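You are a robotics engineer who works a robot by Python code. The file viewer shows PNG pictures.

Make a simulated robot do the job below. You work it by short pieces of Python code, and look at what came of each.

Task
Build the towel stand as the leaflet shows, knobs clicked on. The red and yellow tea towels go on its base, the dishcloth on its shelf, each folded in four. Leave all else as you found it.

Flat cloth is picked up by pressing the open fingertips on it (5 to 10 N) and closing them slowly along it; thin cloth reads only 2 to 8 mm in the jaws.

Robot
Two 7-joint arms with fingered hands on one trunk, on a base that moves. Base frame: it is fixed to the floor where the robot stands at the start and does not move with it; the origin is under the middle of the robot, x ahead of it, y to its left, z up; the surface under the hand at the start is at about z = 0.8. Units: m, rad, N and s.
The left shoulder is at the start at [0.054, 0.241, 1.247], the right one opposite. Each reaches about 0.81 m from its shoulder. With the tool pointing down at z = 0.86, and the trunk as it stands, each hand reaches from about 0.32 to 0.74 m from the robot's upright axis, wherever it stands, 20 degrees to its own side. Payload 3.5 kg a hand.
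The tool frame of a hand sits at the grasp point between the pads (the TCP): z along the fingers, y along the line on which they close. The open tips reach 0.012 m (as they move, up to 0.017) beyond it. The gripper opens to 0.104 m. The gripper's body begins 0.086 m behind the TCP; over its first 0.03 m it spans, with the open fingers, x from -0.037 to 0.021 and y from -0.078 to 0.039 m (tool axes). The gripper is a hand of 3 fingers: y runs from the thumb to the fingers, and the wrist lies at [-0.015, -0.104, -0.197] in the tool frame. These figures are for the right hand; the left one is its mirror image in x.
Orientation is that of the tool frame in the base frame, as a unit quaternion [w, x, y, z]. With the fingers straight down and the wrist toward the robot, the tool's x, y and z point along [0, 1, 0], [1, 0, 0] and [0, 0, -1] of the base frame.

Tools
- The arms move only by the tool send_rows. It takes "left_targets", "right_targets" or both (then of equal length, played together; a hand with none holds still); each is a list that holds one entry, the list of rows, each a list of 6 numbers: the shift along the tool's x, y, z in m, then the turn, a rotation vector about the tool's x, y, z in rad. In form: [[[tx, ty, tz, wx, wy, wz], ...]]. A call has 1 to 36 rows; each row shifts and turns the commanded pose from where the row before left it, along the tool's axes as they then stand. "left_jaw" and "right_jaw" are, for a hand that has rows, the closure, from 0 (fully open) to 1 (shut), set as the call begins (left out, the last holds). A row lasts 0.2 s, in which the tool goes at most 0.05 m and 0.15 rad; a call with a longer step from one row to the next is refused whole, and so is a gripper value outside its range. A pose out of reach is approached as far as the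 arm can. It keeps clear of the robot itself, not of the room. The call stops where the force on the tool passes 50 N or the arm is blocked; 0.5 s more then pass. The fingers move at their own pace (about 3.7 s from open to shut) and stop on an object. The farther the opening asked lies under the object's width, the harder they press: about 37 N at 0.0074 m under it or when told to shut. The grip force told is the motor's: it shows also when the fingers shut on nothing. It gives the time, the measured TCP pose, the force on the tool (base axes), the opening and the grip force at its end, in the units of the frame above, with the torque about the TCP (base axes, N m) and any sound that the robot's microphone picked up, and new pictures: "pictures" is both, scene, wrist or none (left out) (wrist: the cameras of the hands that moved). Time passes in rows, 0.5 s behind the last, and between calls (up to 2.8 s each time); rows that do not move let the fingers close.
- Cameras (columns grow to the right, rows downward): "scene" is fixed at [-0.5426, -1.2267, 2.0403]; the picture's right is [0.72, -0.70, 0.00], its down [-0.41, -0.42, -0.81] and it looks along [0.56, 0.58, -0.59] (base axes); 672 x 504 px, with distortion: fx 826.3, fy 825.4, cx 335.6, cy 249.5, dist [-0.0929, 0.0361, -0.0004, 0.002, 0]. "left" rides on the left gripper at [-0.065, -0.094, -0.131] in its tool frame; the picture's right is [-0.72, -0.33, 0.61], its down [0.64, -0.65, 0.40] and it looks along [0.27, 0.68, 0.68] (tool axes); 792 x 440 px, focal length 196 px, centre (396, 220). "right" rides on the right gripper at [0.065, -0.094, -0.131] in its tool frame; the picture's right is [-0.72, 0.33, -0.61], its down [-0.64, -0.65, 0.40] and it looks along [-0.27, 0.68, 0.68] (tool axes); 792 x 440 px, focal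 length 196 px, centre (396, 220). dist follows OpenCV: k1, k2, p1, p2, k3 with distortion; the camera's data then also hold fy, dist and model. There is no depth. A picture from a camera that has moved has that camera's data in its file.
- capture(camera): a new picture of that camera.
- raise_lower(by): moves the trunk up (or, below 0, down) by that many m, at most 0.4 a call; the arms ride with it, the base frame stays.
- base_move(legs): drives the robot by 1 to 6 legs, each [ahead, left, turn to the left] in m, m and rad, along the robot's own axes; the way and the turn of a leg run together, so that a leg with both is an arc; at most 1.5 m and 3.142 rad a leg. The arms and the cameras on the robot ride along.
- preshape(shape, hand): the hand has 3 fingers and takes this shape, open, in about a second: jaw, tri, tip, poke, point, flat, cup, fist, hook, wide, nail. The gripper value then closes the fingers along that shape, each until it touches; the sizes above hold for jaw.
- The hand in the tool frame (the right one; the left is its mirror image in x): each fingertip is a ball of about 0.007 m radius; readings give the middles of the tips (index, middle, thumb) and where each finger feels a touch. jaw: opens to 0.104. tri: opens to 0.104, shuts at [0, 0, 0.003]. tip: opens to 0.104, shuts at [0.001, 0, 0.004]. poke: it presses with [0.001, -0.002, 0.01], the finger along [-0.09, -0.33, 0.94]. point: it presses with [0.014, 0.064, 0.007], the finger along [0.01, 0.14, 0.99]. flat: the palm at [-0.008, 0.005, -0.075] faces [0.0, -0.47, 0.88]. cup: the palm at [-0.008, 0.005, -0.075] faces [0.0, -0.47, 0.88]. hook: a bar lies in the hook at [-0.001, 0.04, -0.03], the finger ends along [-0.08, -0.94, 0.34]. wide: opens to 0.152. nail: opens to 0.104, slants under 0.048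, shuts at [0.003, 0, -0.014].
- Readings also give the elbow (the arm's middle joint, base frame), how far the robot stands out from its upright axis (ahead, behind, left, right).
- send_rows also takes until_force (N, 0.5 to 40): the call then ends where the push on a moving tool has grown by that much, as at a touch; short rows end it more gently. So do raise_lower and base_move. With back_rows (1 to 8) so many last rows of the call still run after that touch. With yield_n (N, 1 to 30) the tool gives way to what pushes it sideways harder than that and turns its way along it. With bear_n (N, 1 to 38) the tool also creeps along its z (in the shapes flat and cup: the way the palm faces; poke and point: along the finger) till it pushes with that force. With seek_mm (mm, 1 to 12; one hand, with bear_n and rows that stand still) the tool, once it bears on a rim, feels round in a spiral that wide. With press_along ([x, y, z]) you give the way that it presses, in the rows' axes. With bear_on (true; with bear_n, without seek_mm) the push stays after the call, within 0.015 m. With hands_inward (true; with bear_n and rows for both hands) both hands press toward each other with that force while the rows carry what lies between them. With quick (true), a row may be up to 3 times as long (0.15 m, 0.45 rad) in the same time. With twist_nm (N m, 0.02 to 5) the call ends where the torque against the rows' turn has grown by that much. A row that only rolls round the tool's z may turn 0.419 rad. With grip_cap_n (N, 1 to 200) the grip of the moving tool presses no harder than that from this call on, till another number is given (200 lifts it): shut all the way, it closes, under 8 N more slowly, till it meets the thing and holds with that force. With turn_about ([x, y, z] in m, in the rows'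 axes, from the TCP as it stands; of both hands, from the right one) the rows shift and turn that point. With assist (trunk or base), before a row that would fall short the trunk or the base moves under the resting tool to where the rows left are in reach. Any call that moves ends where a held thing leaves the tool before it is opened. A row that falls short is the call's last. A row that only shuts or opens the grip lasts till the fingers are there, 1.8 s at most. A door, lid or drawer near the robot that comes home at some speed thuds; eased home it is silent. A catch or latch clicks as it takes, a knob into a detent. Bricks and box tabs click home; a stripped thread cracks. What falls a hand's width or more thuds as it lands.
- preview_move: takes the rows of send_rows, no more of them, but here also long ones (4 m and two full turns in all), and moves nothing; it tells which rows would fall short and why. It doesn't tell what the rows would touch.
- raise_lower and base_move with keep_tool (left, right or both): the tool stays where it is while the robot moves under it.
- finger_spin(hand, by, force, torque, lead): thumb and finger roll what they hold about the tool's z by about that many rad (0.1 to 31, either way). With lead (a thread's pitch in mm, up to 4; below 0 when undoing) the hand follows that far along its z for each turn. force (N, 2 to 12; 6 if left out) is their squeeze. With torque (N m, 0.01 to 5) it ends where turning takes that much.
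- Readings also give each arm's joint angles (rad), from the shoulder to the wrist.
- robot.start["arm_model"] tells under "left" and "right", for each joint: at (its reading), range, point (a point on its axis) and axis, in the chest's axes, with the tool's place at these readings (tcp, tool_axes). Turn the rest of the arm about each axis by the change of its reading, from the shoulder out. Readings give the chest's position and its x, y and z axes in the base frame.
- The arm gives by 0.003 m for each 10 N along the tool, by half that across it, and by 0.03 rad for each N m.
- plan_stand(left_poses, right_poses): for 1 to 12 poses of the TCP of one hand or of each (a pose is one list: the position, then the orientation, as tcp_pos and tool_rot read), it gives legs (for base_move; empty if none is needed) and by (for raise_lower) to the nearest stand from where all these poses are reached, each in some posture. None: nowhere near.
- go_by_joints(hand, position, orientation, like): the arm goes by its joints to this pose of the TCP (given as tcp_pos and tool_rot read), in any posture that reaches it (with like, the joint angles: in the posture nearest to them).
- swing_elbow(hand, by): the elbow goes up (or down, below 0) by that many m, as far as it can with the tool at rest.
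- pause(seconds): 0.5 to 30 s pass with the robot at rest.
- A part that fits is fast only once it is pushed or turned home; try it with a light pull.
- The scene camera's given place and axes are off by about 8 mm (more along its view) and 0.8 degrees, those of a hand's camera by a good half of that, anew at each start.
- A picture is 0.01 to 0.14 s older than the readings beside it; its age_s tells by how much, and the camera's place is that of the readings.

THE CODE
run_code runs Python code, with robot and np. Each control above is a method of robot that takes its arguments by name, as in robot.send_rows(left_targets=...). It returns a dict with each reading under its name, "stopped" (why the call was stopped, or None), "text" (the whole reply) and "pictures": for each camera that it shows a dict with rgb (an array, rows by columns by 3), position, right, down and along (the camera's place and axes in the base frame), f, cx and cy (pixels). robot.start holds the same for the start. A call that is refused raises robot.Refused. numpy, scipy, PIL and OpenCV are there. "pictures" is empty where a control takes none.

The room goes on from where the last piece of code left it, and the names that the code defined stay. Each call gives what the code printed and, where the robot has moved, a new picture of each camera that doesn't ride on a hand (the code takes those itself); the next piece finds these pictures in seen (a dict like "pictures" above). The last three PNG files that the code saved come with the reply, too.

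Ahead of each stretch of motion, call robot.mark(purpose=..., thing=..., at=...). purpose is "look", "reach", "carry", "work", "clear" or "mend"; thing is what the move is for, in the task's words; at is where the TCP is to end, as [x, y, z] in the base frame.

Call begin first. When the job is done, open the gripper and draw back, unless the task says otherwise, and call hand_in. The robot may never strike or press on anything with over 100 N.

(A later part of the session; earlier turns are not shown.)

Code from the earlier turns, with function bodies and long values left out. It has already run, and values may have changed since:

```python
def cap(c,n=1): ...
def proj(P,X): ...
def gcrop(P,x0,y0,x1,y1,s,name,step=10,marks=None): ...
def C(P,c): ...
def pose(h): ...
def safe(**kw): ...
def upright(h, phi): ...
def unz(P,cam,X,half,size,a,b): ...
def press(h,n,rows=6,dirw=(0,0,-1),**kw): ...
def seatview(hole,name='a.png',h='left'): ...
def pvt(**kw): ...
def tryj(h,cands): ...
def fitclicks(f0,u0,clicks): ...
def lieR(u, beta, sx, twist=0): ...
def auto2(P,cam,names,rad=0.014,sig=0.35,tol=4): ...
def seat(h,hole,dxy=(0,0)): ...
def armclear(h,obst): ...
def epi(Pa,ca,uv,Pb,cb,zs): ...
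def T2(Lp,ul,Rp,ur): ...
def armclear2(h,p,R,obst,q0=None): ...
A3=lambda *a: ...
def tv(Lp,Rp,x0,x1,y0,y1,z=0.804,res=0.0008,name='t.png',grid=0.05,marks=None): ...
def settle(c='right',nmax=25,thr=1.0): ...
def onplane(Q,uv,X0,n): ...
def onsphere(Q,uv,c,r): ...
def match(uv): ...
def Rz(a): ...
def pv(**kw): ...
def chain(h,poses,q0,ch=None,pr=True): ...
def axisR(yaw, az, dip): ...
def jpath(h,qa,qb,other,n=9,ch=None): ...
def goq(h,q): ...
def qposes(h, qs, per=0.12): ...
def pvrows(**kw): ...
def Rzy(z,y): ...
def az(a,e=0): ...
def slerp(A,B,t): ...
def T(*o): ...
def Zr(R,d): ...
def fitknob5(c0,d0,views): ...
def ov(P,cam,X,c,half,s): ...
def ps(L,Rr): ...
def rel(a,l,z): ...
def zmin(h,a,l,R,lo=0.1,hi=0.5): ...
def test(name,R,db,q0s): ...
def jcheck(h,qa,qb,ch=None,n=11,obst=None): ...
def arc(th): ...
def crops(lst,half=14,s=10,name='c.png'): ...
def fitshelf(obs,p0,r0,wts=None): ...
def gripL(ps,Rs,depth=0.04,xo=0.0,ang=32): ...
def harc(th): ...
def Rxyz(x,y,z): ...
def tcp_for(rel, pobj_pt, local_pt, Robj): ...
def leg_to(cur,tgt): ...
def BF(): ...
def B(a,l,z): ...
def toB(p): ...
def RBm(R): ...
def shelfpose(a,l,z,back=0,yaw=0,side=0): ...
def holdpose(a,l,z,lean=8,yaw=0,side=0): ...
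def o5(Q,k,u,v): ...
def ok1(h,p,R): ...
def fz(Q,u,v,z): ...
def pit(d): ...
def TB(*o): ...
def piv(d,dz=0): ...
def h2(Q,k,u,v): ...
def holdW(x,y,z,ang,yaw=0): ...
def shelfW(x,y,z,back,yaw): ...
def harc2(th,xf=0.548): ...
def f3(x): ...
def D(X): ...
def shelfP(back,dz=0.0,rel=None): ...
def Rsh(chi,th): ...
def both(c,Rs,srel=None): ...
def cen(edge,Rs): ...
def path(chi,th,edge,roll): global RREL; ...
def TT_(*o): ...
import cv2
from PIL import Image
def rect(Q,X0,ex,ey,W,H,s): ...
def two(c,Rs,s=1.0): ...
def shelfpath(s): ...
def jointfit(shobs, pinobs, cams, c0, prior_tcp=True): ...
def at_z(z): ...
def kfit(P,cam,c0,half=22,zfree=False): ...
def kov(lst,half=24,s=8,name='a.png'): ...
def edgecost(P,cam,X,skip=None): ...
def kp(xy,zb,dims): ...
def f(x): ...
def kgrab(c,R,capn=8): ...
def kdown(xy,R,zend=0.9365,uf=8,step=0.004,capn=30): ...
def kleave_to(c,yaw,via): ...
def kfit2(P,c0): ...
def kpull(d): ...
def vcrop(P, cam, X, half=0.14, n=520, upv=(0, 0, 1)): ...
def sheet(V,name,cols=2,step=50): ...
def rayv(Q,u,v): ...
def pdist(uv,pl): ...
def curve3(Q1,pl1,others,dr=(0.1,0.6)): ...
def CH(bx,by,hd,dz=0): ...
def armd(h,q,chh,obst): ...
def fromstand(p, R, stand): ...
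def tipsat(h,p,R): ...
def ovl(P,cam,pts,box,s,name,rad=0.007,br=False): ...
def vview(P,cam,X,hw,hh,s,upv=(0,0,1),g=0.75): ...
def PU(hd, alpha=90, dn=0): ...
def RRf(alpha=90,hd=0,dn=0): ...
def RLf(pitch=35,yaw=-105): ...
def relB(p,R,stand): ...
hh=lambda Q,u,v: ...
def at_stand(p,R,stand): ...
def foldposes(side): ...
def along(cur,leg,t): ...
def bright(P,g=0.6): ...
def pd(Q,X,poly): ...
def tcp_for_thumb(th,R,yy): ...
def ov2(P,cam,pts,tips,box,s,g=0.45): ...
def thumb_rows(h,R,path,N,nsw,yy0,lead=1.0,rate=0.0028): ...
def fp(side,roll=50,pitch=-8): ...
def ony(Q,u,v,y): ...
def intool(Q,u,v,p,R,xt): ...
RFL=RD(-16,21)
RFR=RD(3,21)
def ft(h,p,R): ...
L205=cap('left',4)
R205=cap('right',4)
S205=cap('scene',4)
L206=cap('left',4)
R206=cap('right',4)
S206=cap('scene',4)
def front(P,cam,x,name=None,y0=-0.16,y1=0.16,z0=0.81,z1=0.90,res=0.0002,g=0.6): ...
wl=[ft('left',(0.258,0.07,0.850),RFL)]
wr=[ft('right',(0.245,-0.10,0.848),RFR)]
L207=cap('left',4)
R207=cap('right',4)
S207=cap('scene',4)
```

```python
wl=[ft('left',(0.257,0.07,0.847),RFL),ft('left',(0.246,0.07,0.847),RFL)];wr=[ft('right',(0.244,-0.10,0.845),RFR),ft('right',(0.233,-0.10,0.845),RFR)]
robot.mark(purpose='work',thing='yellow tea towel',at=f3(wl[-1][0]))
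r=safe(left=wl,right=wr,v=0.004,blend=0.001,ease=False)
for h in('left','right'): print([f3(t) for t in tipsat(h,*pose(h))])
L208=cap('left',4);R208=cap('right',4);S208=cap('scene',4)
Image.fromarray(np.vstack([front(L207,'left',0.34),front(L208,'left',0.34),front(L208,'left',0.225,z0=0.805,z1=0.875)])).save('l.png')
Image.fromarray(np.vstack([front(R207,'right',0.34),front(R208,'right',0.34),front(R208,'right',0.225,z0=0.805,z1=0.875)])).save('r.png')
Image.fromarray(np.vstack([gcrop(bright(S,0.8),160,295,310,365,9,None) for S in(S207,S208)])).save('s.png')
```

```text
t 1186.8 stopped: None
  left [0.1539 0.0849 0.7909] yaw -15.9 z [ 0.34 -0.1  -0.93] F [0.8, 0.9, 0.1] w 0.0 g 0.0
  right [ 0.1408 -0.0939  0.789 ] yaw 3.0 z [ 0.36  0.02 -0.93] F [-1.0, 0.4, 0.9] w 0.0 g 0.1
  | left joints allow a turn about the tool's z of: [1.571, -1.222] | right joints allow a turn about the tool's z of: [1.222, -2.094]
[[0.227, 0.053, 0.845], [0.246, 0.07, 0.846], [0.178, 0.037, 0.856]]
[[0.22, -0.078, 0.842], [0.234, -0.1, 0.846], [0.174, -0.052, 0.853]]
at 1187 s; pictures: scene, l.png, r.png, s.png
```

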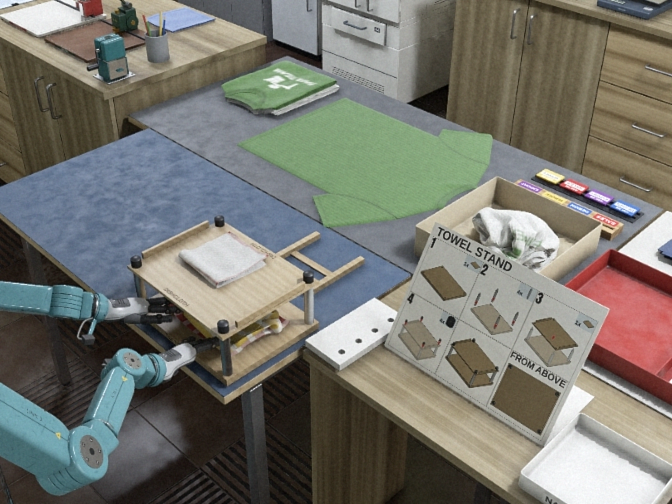

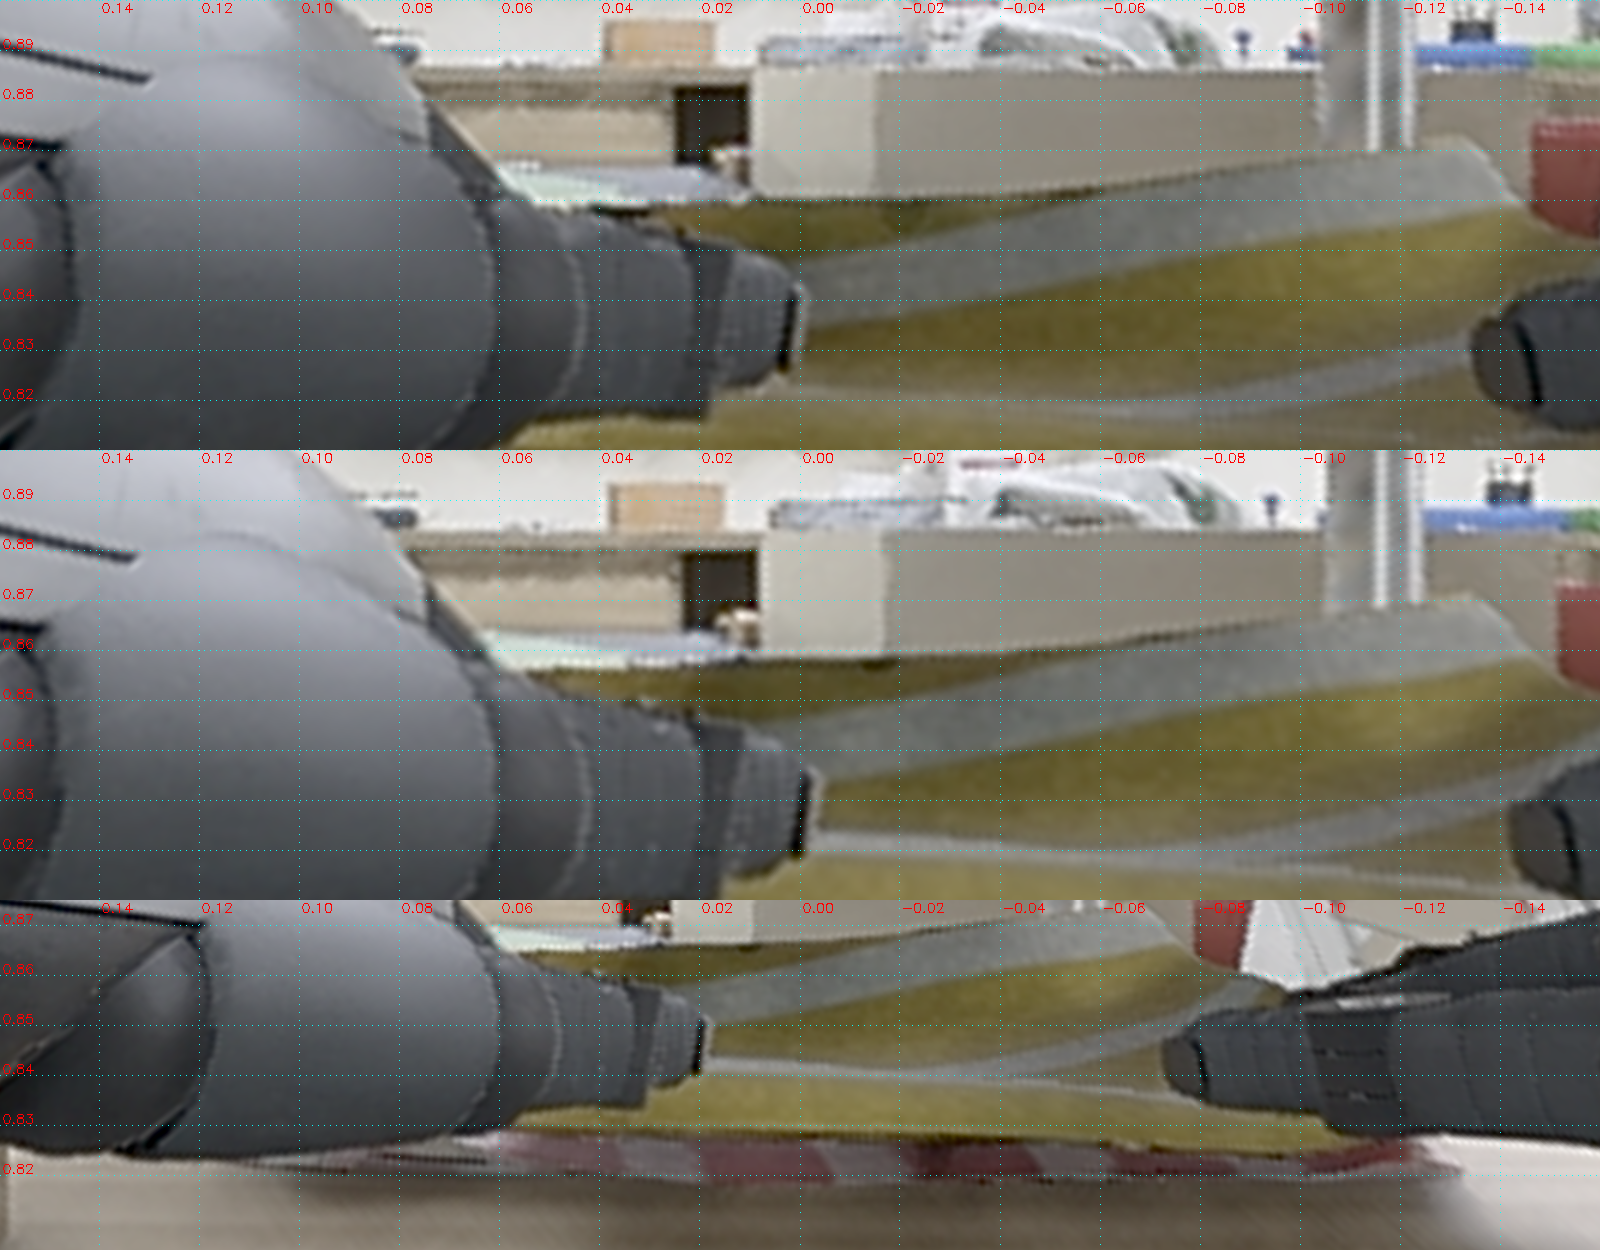

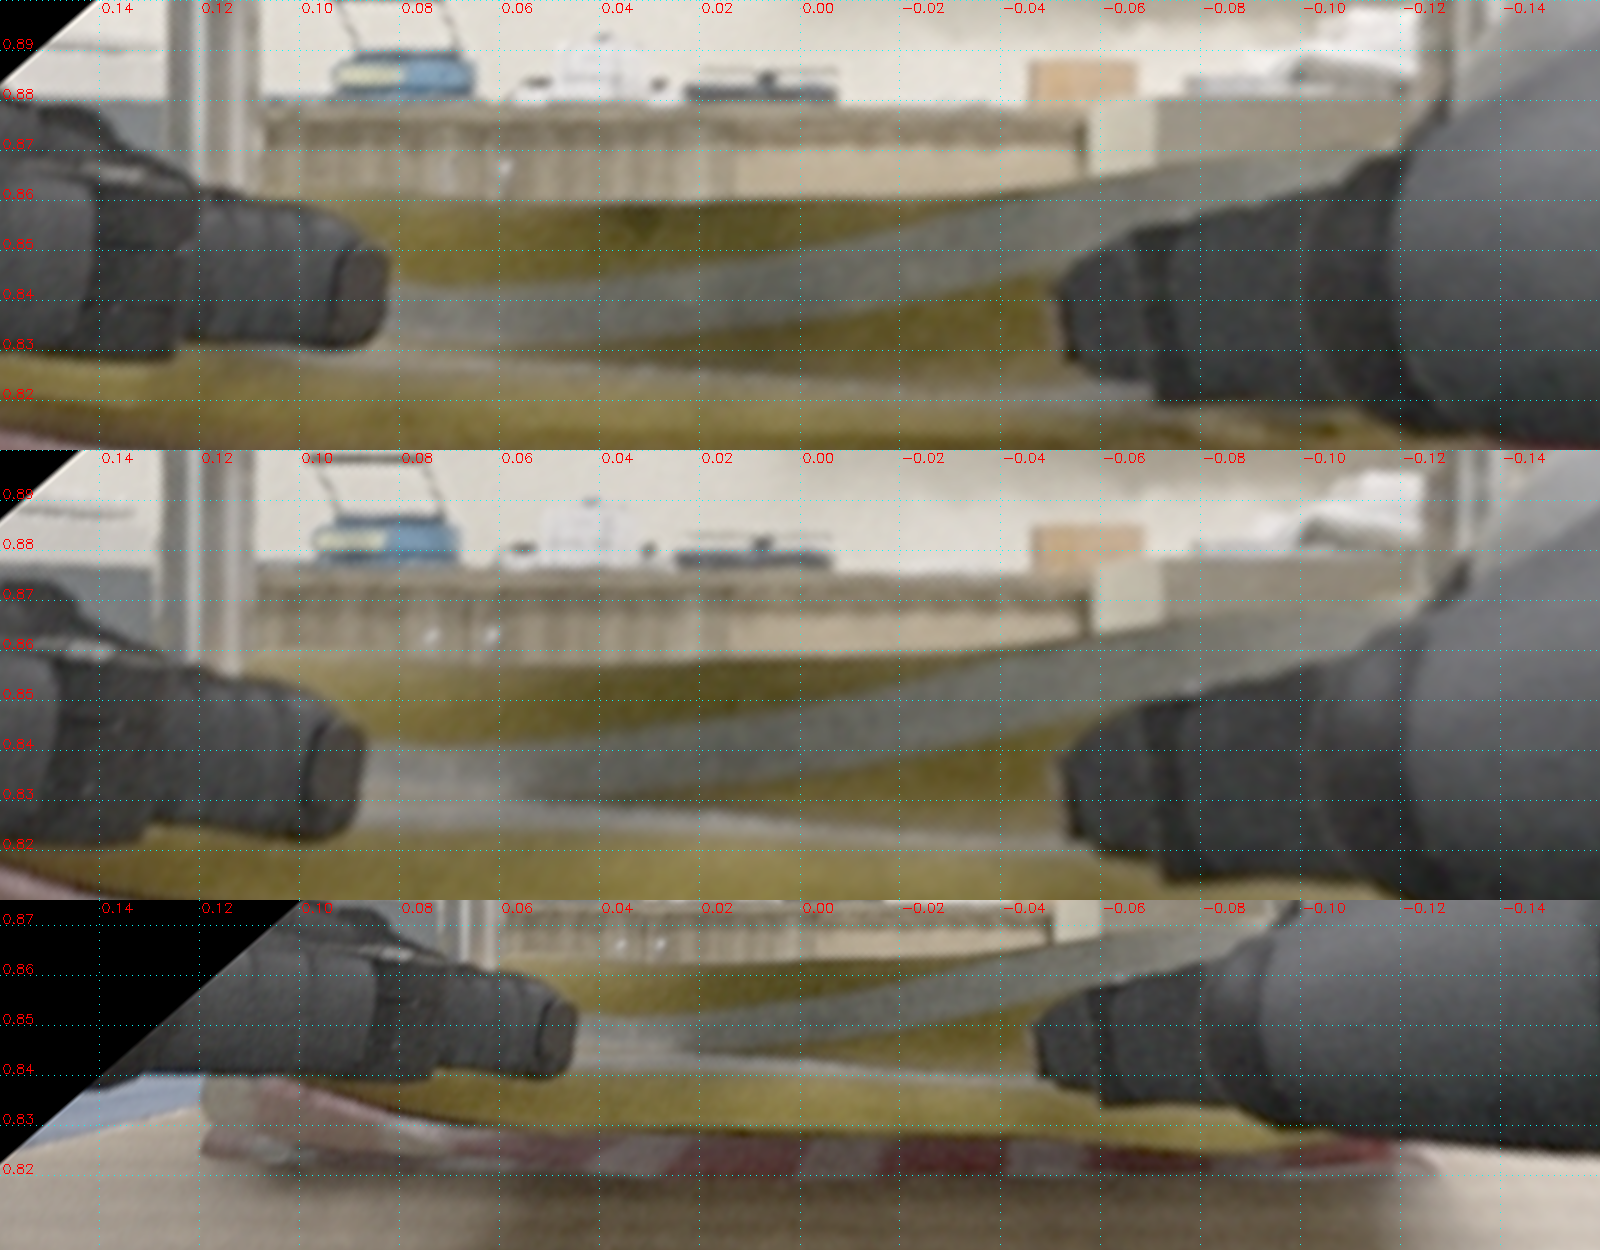

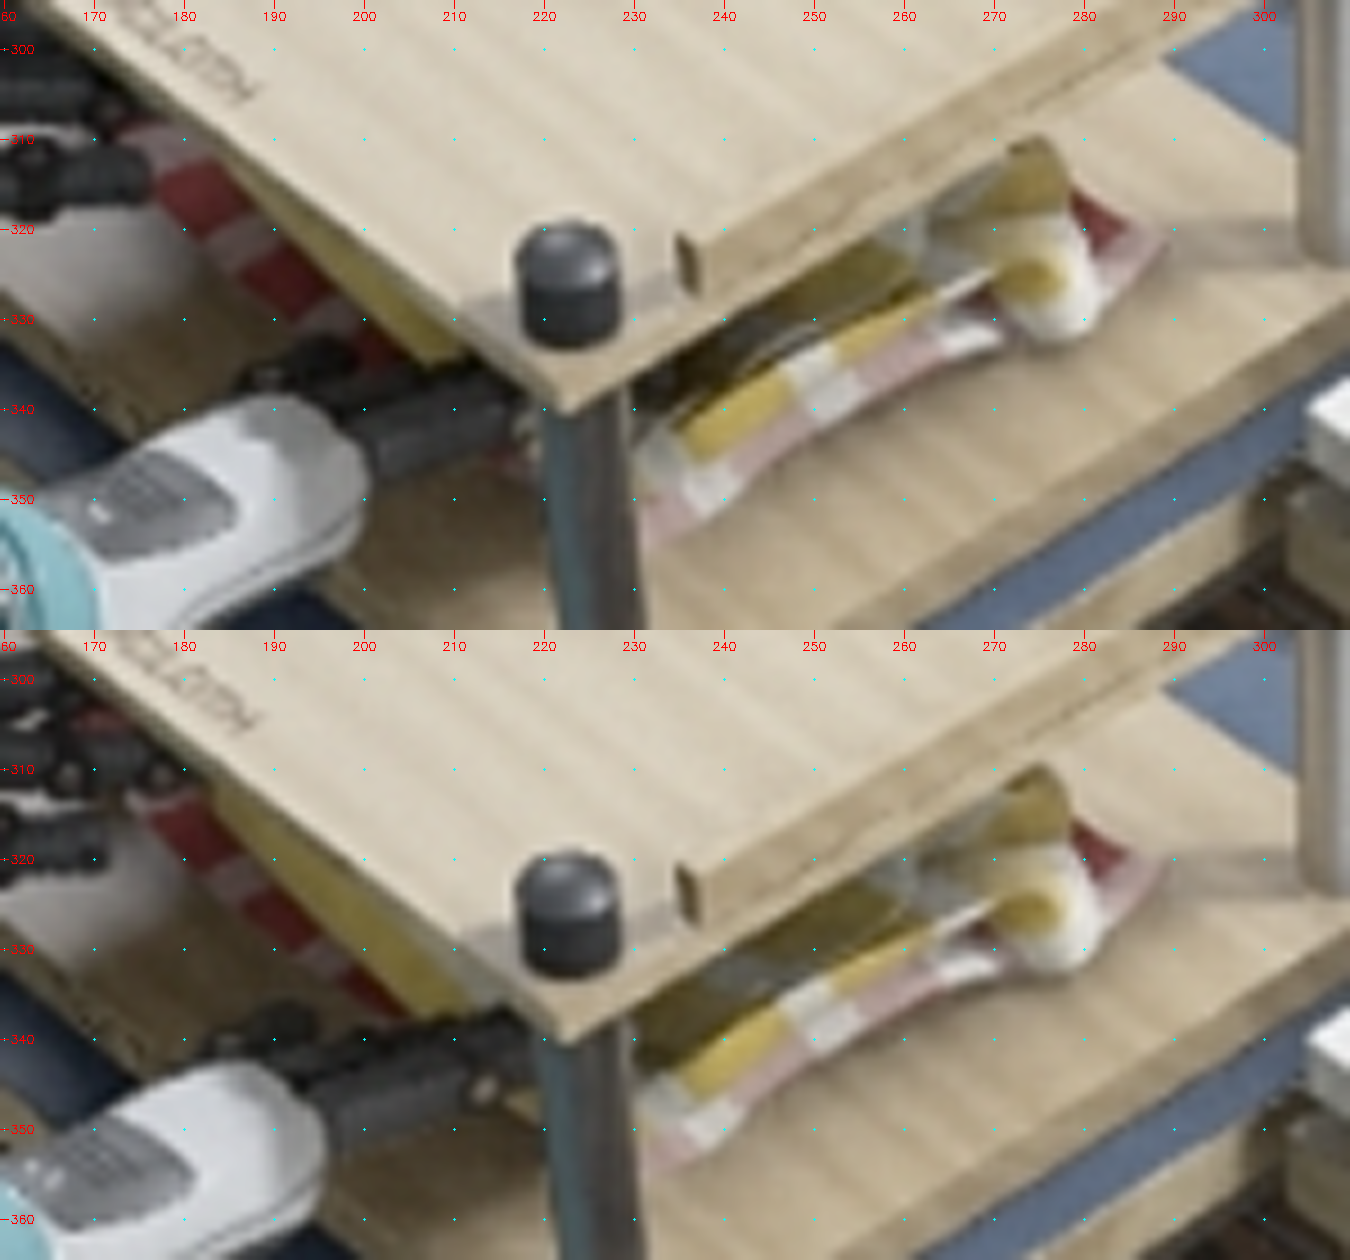

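```python
wl=[ft('left',p,RFL) for p in[(0.246,0.07,0.865),(0.264,0.07,0.866)]];wr=[ft('right',p,RFR) for p in[(0.233,-0.10,0.868),(0.252,-0.10,0.868)]]
robot.mark(purpose='work',thing='yellow tea towel',at=f3(wl[-1][0]))
r=safe(left=wl,right=wr,v=0.01,blend=0.004)
L209=cap('left',4);R209=cap('right',4);S209=cap('scene',4)
Image.fromarray(np.vstack([front(L208,'left',0.34),front(L209,'left',0.34),front(L209,'left',0.225,z0=0.805,z1=0.875)])).save('l.png')
Image.fromarray(np.vstack([front(R208,'right',0.34),front(R209,'right',0.34),front(R209,'right',0.225,z0=0.805,z1=0.875)])).save('r.png')
Image.fromarray(np.vstack([gcrop(bright(S,0.8),160,295,310,365,9,None) for S in(S205,S209)])).save('s.png')
```

```text
t 1188.5 stopped: None
  left [0.1721 0.0844 0.8109] yaw -15.9 z [ 0.34 -0.1  -0.93] F [0.0, 1.1, -0.3] w 0.0 g 0.0
  right [ 0.159  -0.094   0.8127] yaw 3.0 z [ 0.36  0.02 -0.93] F [-1.5, 0.7, 0.0] w 0.0 g 0.1
  | left joints allow a turn about the tool's z of: [1.396, -1.745] | right joints allow a turn about the tool's z of: [1.745, -1.047]
at 1188 s; pictures: scene, l.png, r.png, s.png
```

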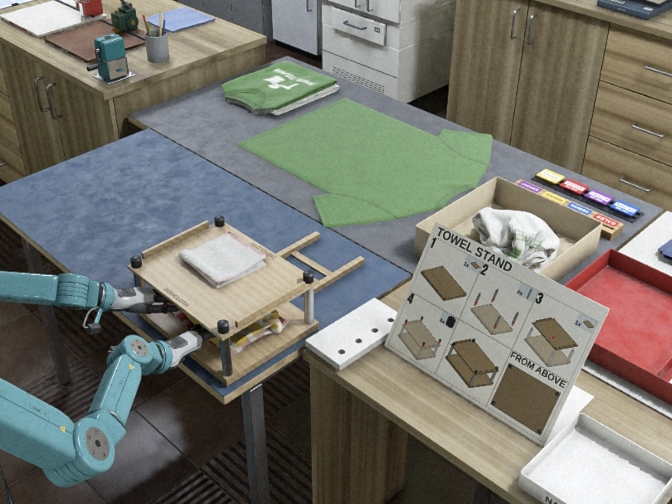

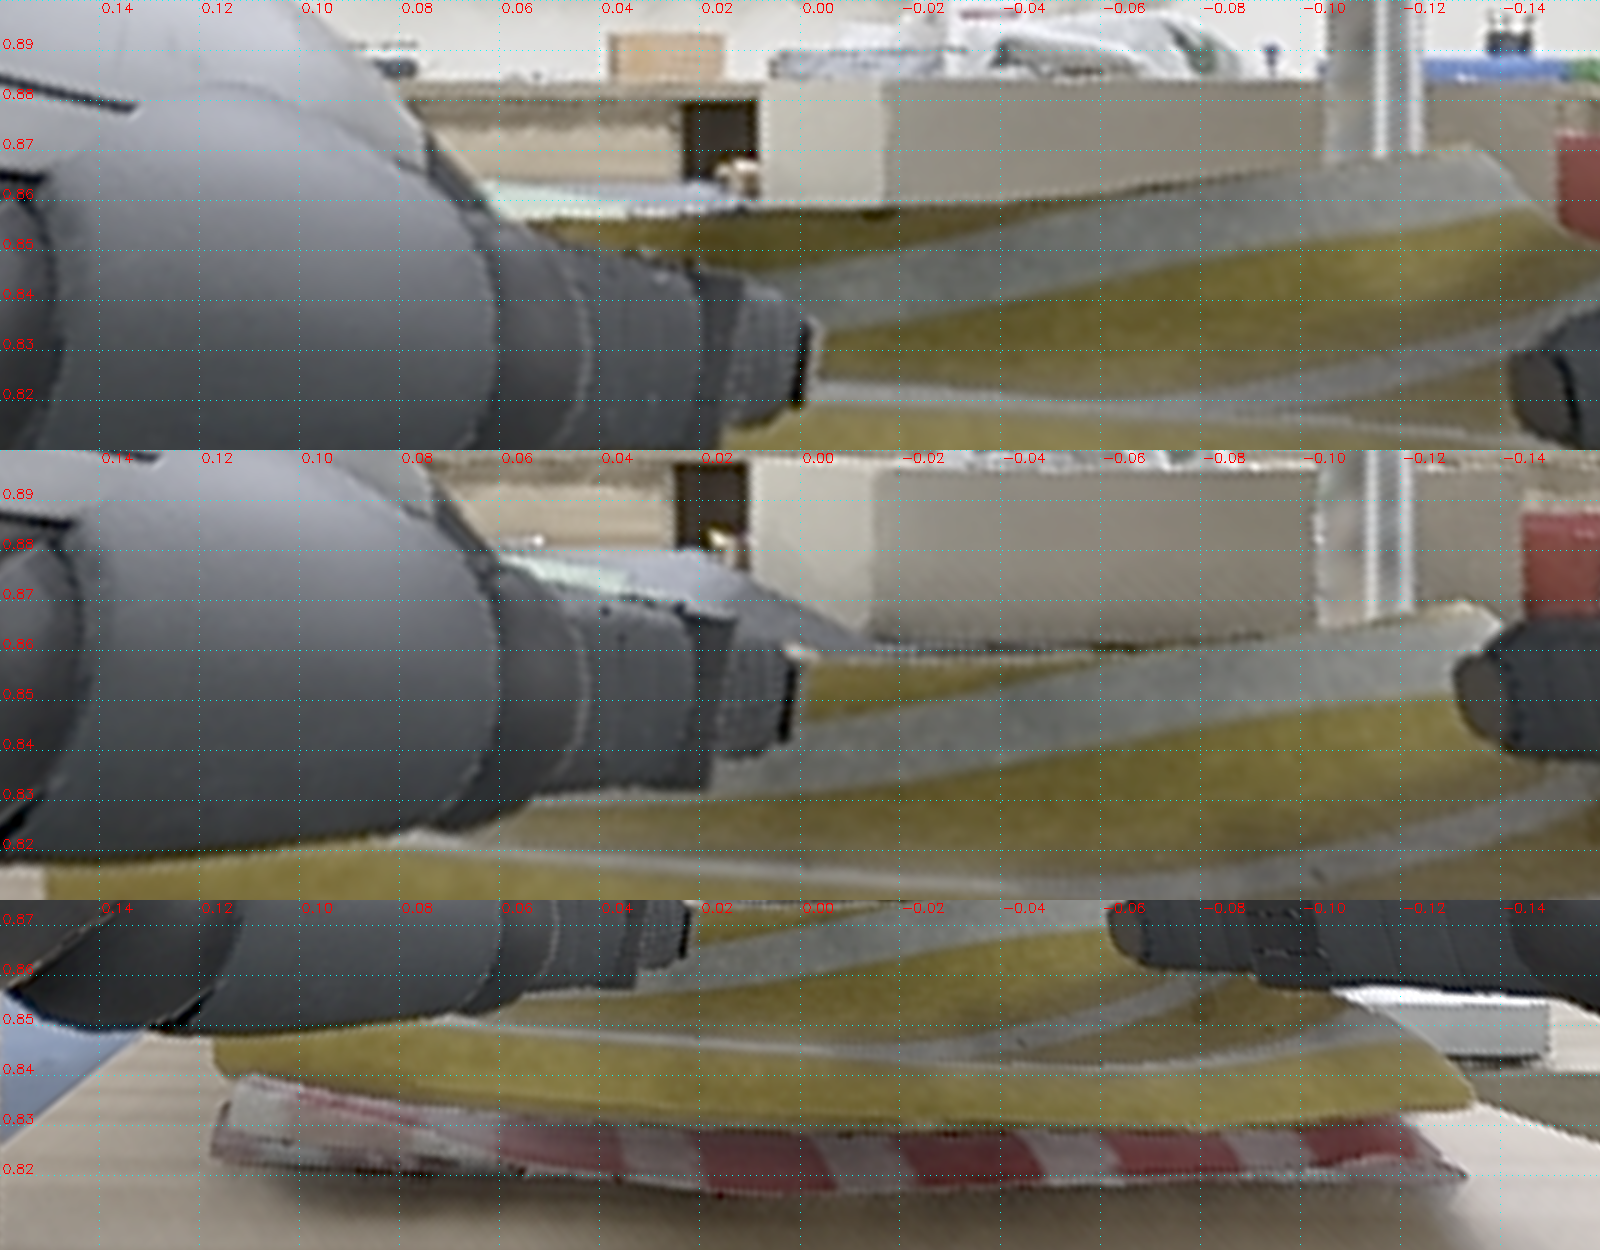

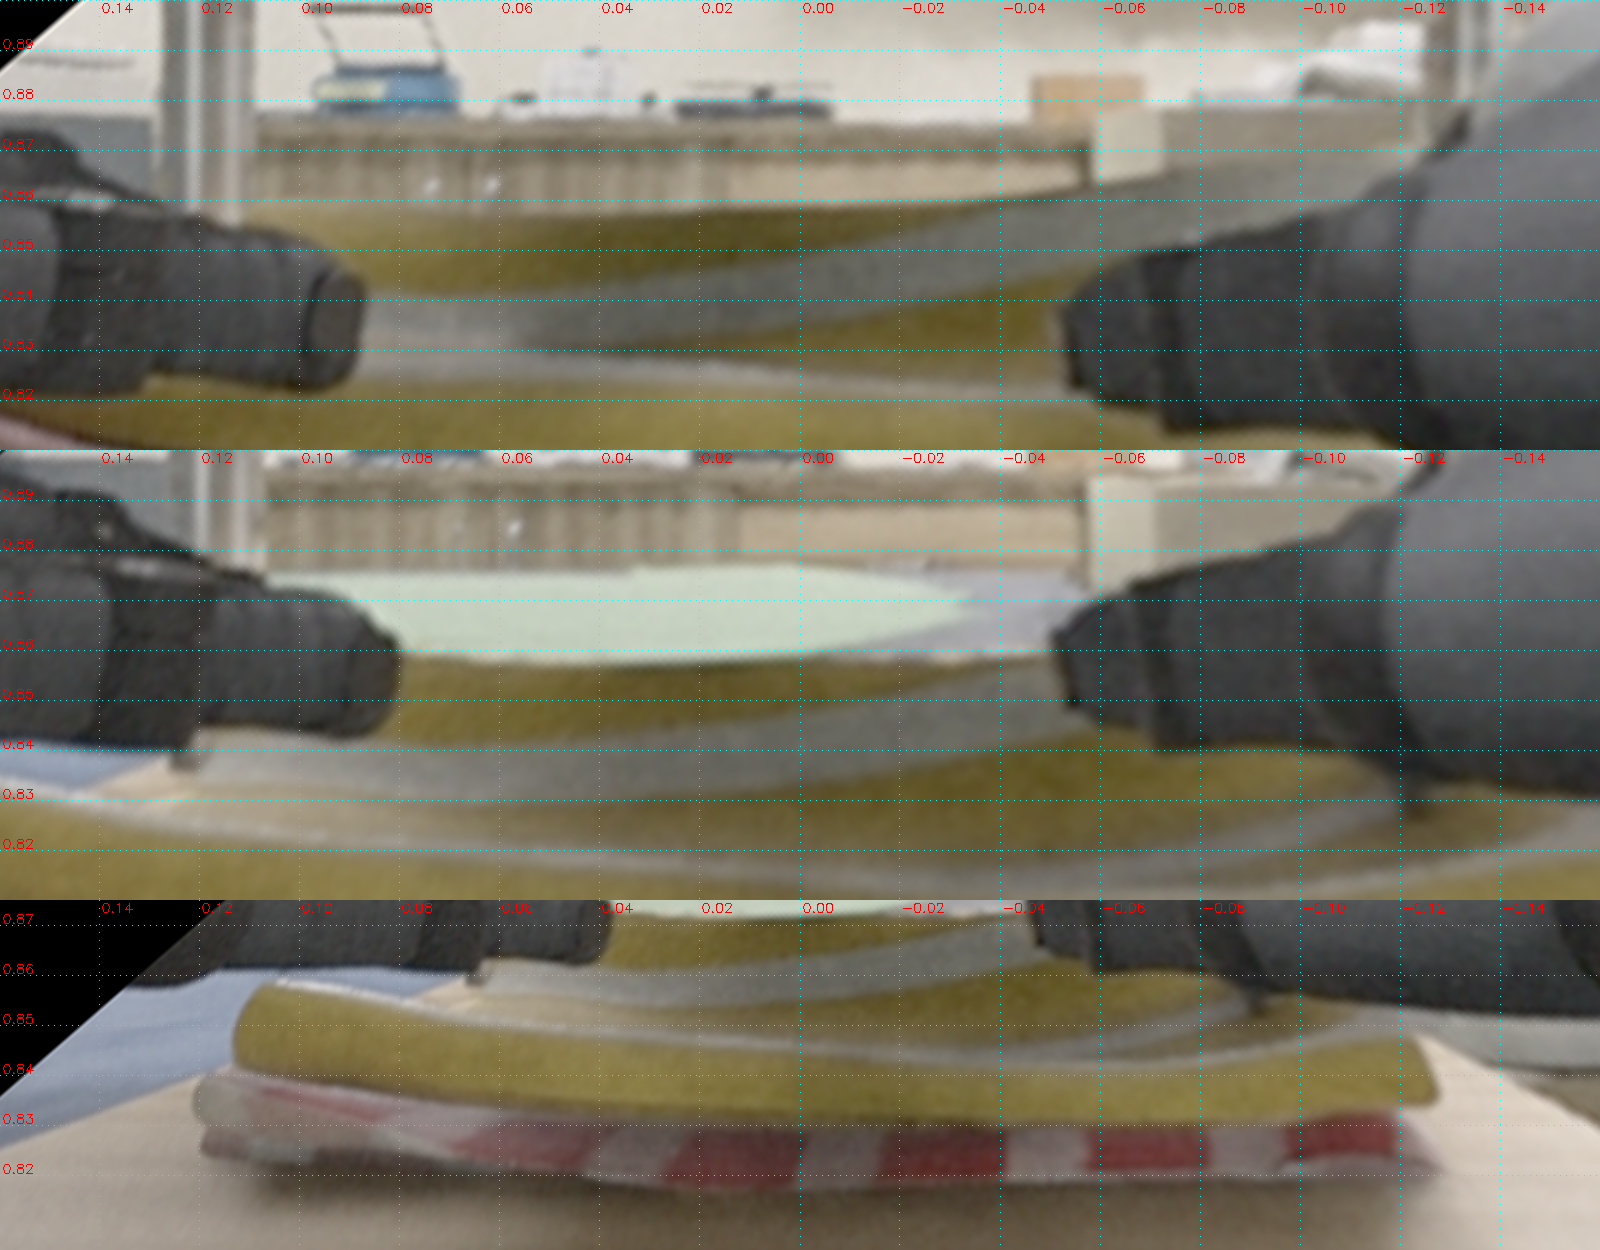

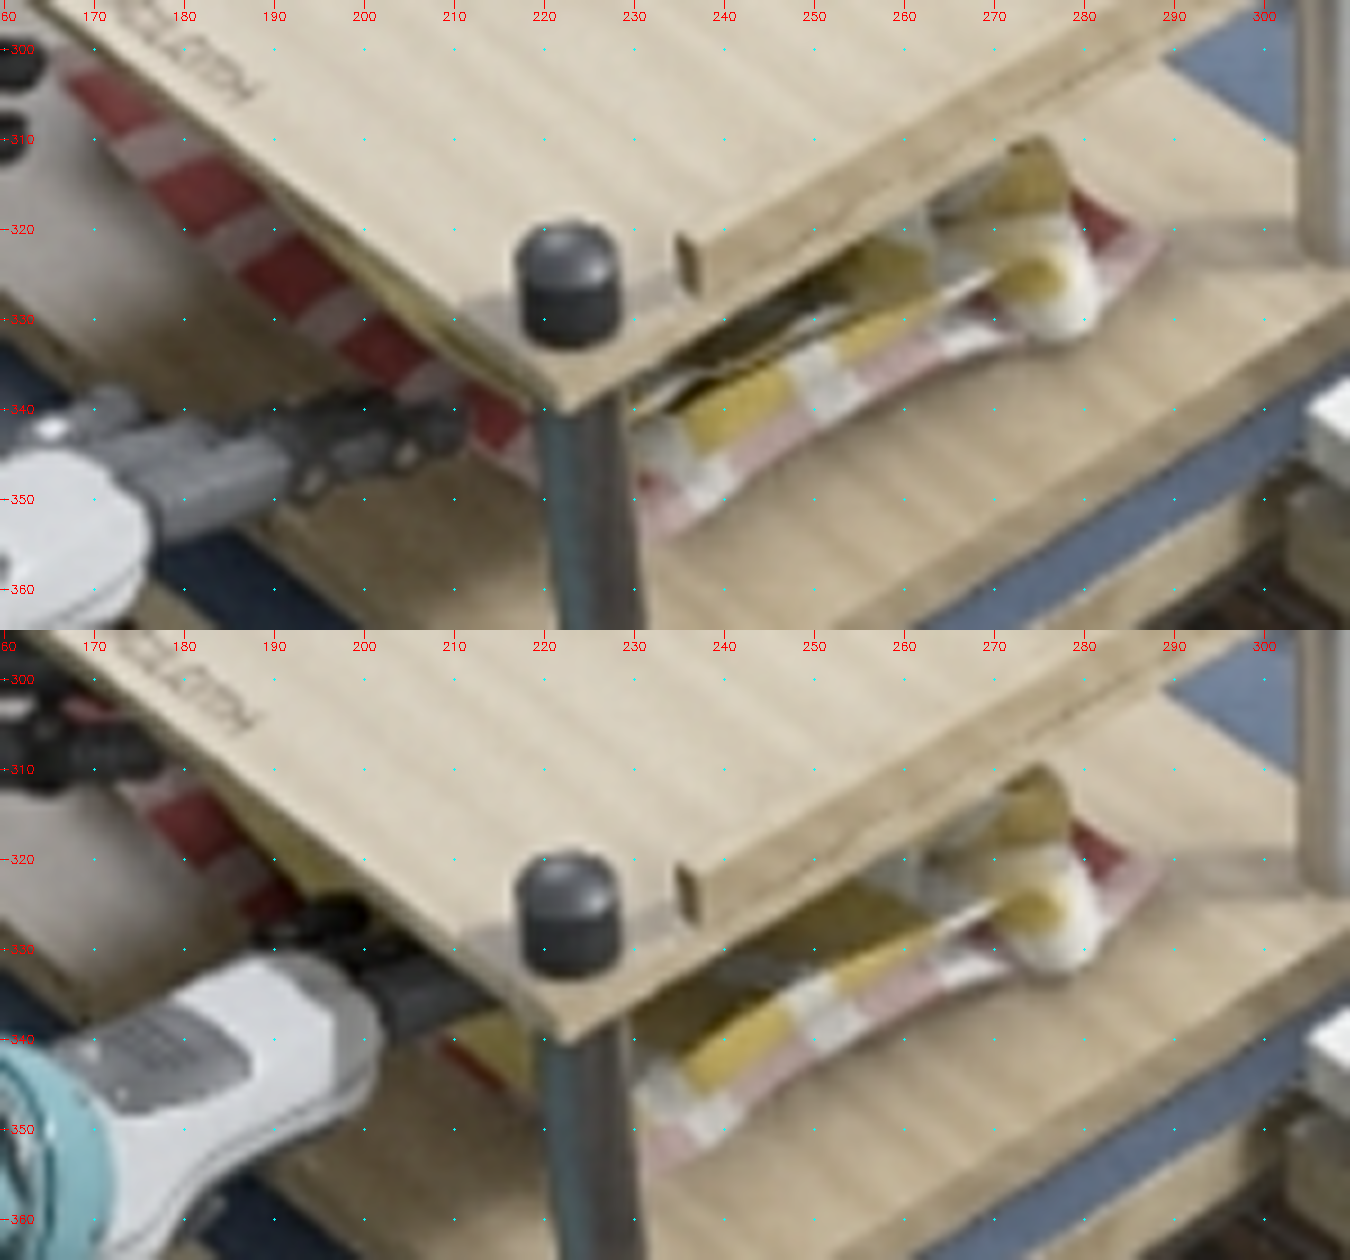

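```python
wl=[ft('left',p,RFL) for p in[(0.270,0.07,0.856),(0.270,0.07,0.8445),(0.243,0.07,0.8455)]];wr=[ft('right',p,RFR) for p in[(0.258,-0.10,0.856),(0.258,-0.10,0.842),(0.229,-0.10,0.843)]]
robot.mark(purpose='work',thing='yellow tea towel',at=f3(wl[-1][0]))
r=safe(left=wl,right=wr,v=0.006,blend=0.002)
for h in('left','right'): print([f3(t) for t in tipsat(h,*pose(h))])
L210=cap('left',4);R210=cap('right',4);S210=cap('scene',4)
Image.fromarray(np.vstack([front(L208,'left',0.34),front(L210,'left',0.34),front(L210,'left',0.225,z0=0.805,z1=0.875)])).save('l.png')
Image.fromarray(np.vstack([front(R208,'right',0.34),front(R210,'right',0.34),front(R210,'right',0.225,z0=0.805,z1=0.875)])).save('r.png')
Image.fromarray(np.vstack([gcrop(bright(S,0.8),160,295,310,365,9,None) for S in(S208,S210)])).save('s.png')
```

```text
t 1191.1 stopped: None
  left [0.1517 0.0851 0.7889] yaw -16.0 z [ 0.35 -0.09 -0.93] F [0.7, 1.6, -0.7] w 0.0 g 0.1
  right [ 0.1358 -0.094   0.7874] yaw 3.0 z [ 0.36  0.02 -0.93] F [-0.1, 0.0, 0.3] w 0.0 g 0.0
  | left joints allow a turn about the tool's z of: [1.571, -1.222] | right joints allow a turn about the tool's z of: [1.222, -2.269]
[[0.227, 0.052, 0.848], [0.243, 0.07, 0.845], [0.175, 0.036, 0.854]]
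[[0.215, -0.078, 0.841], [0.228, -0.101, 0.844], [0.169, -0.053, 0.851]]
at 1191 s; pictures: scene, l.png, r.png, s.png
```

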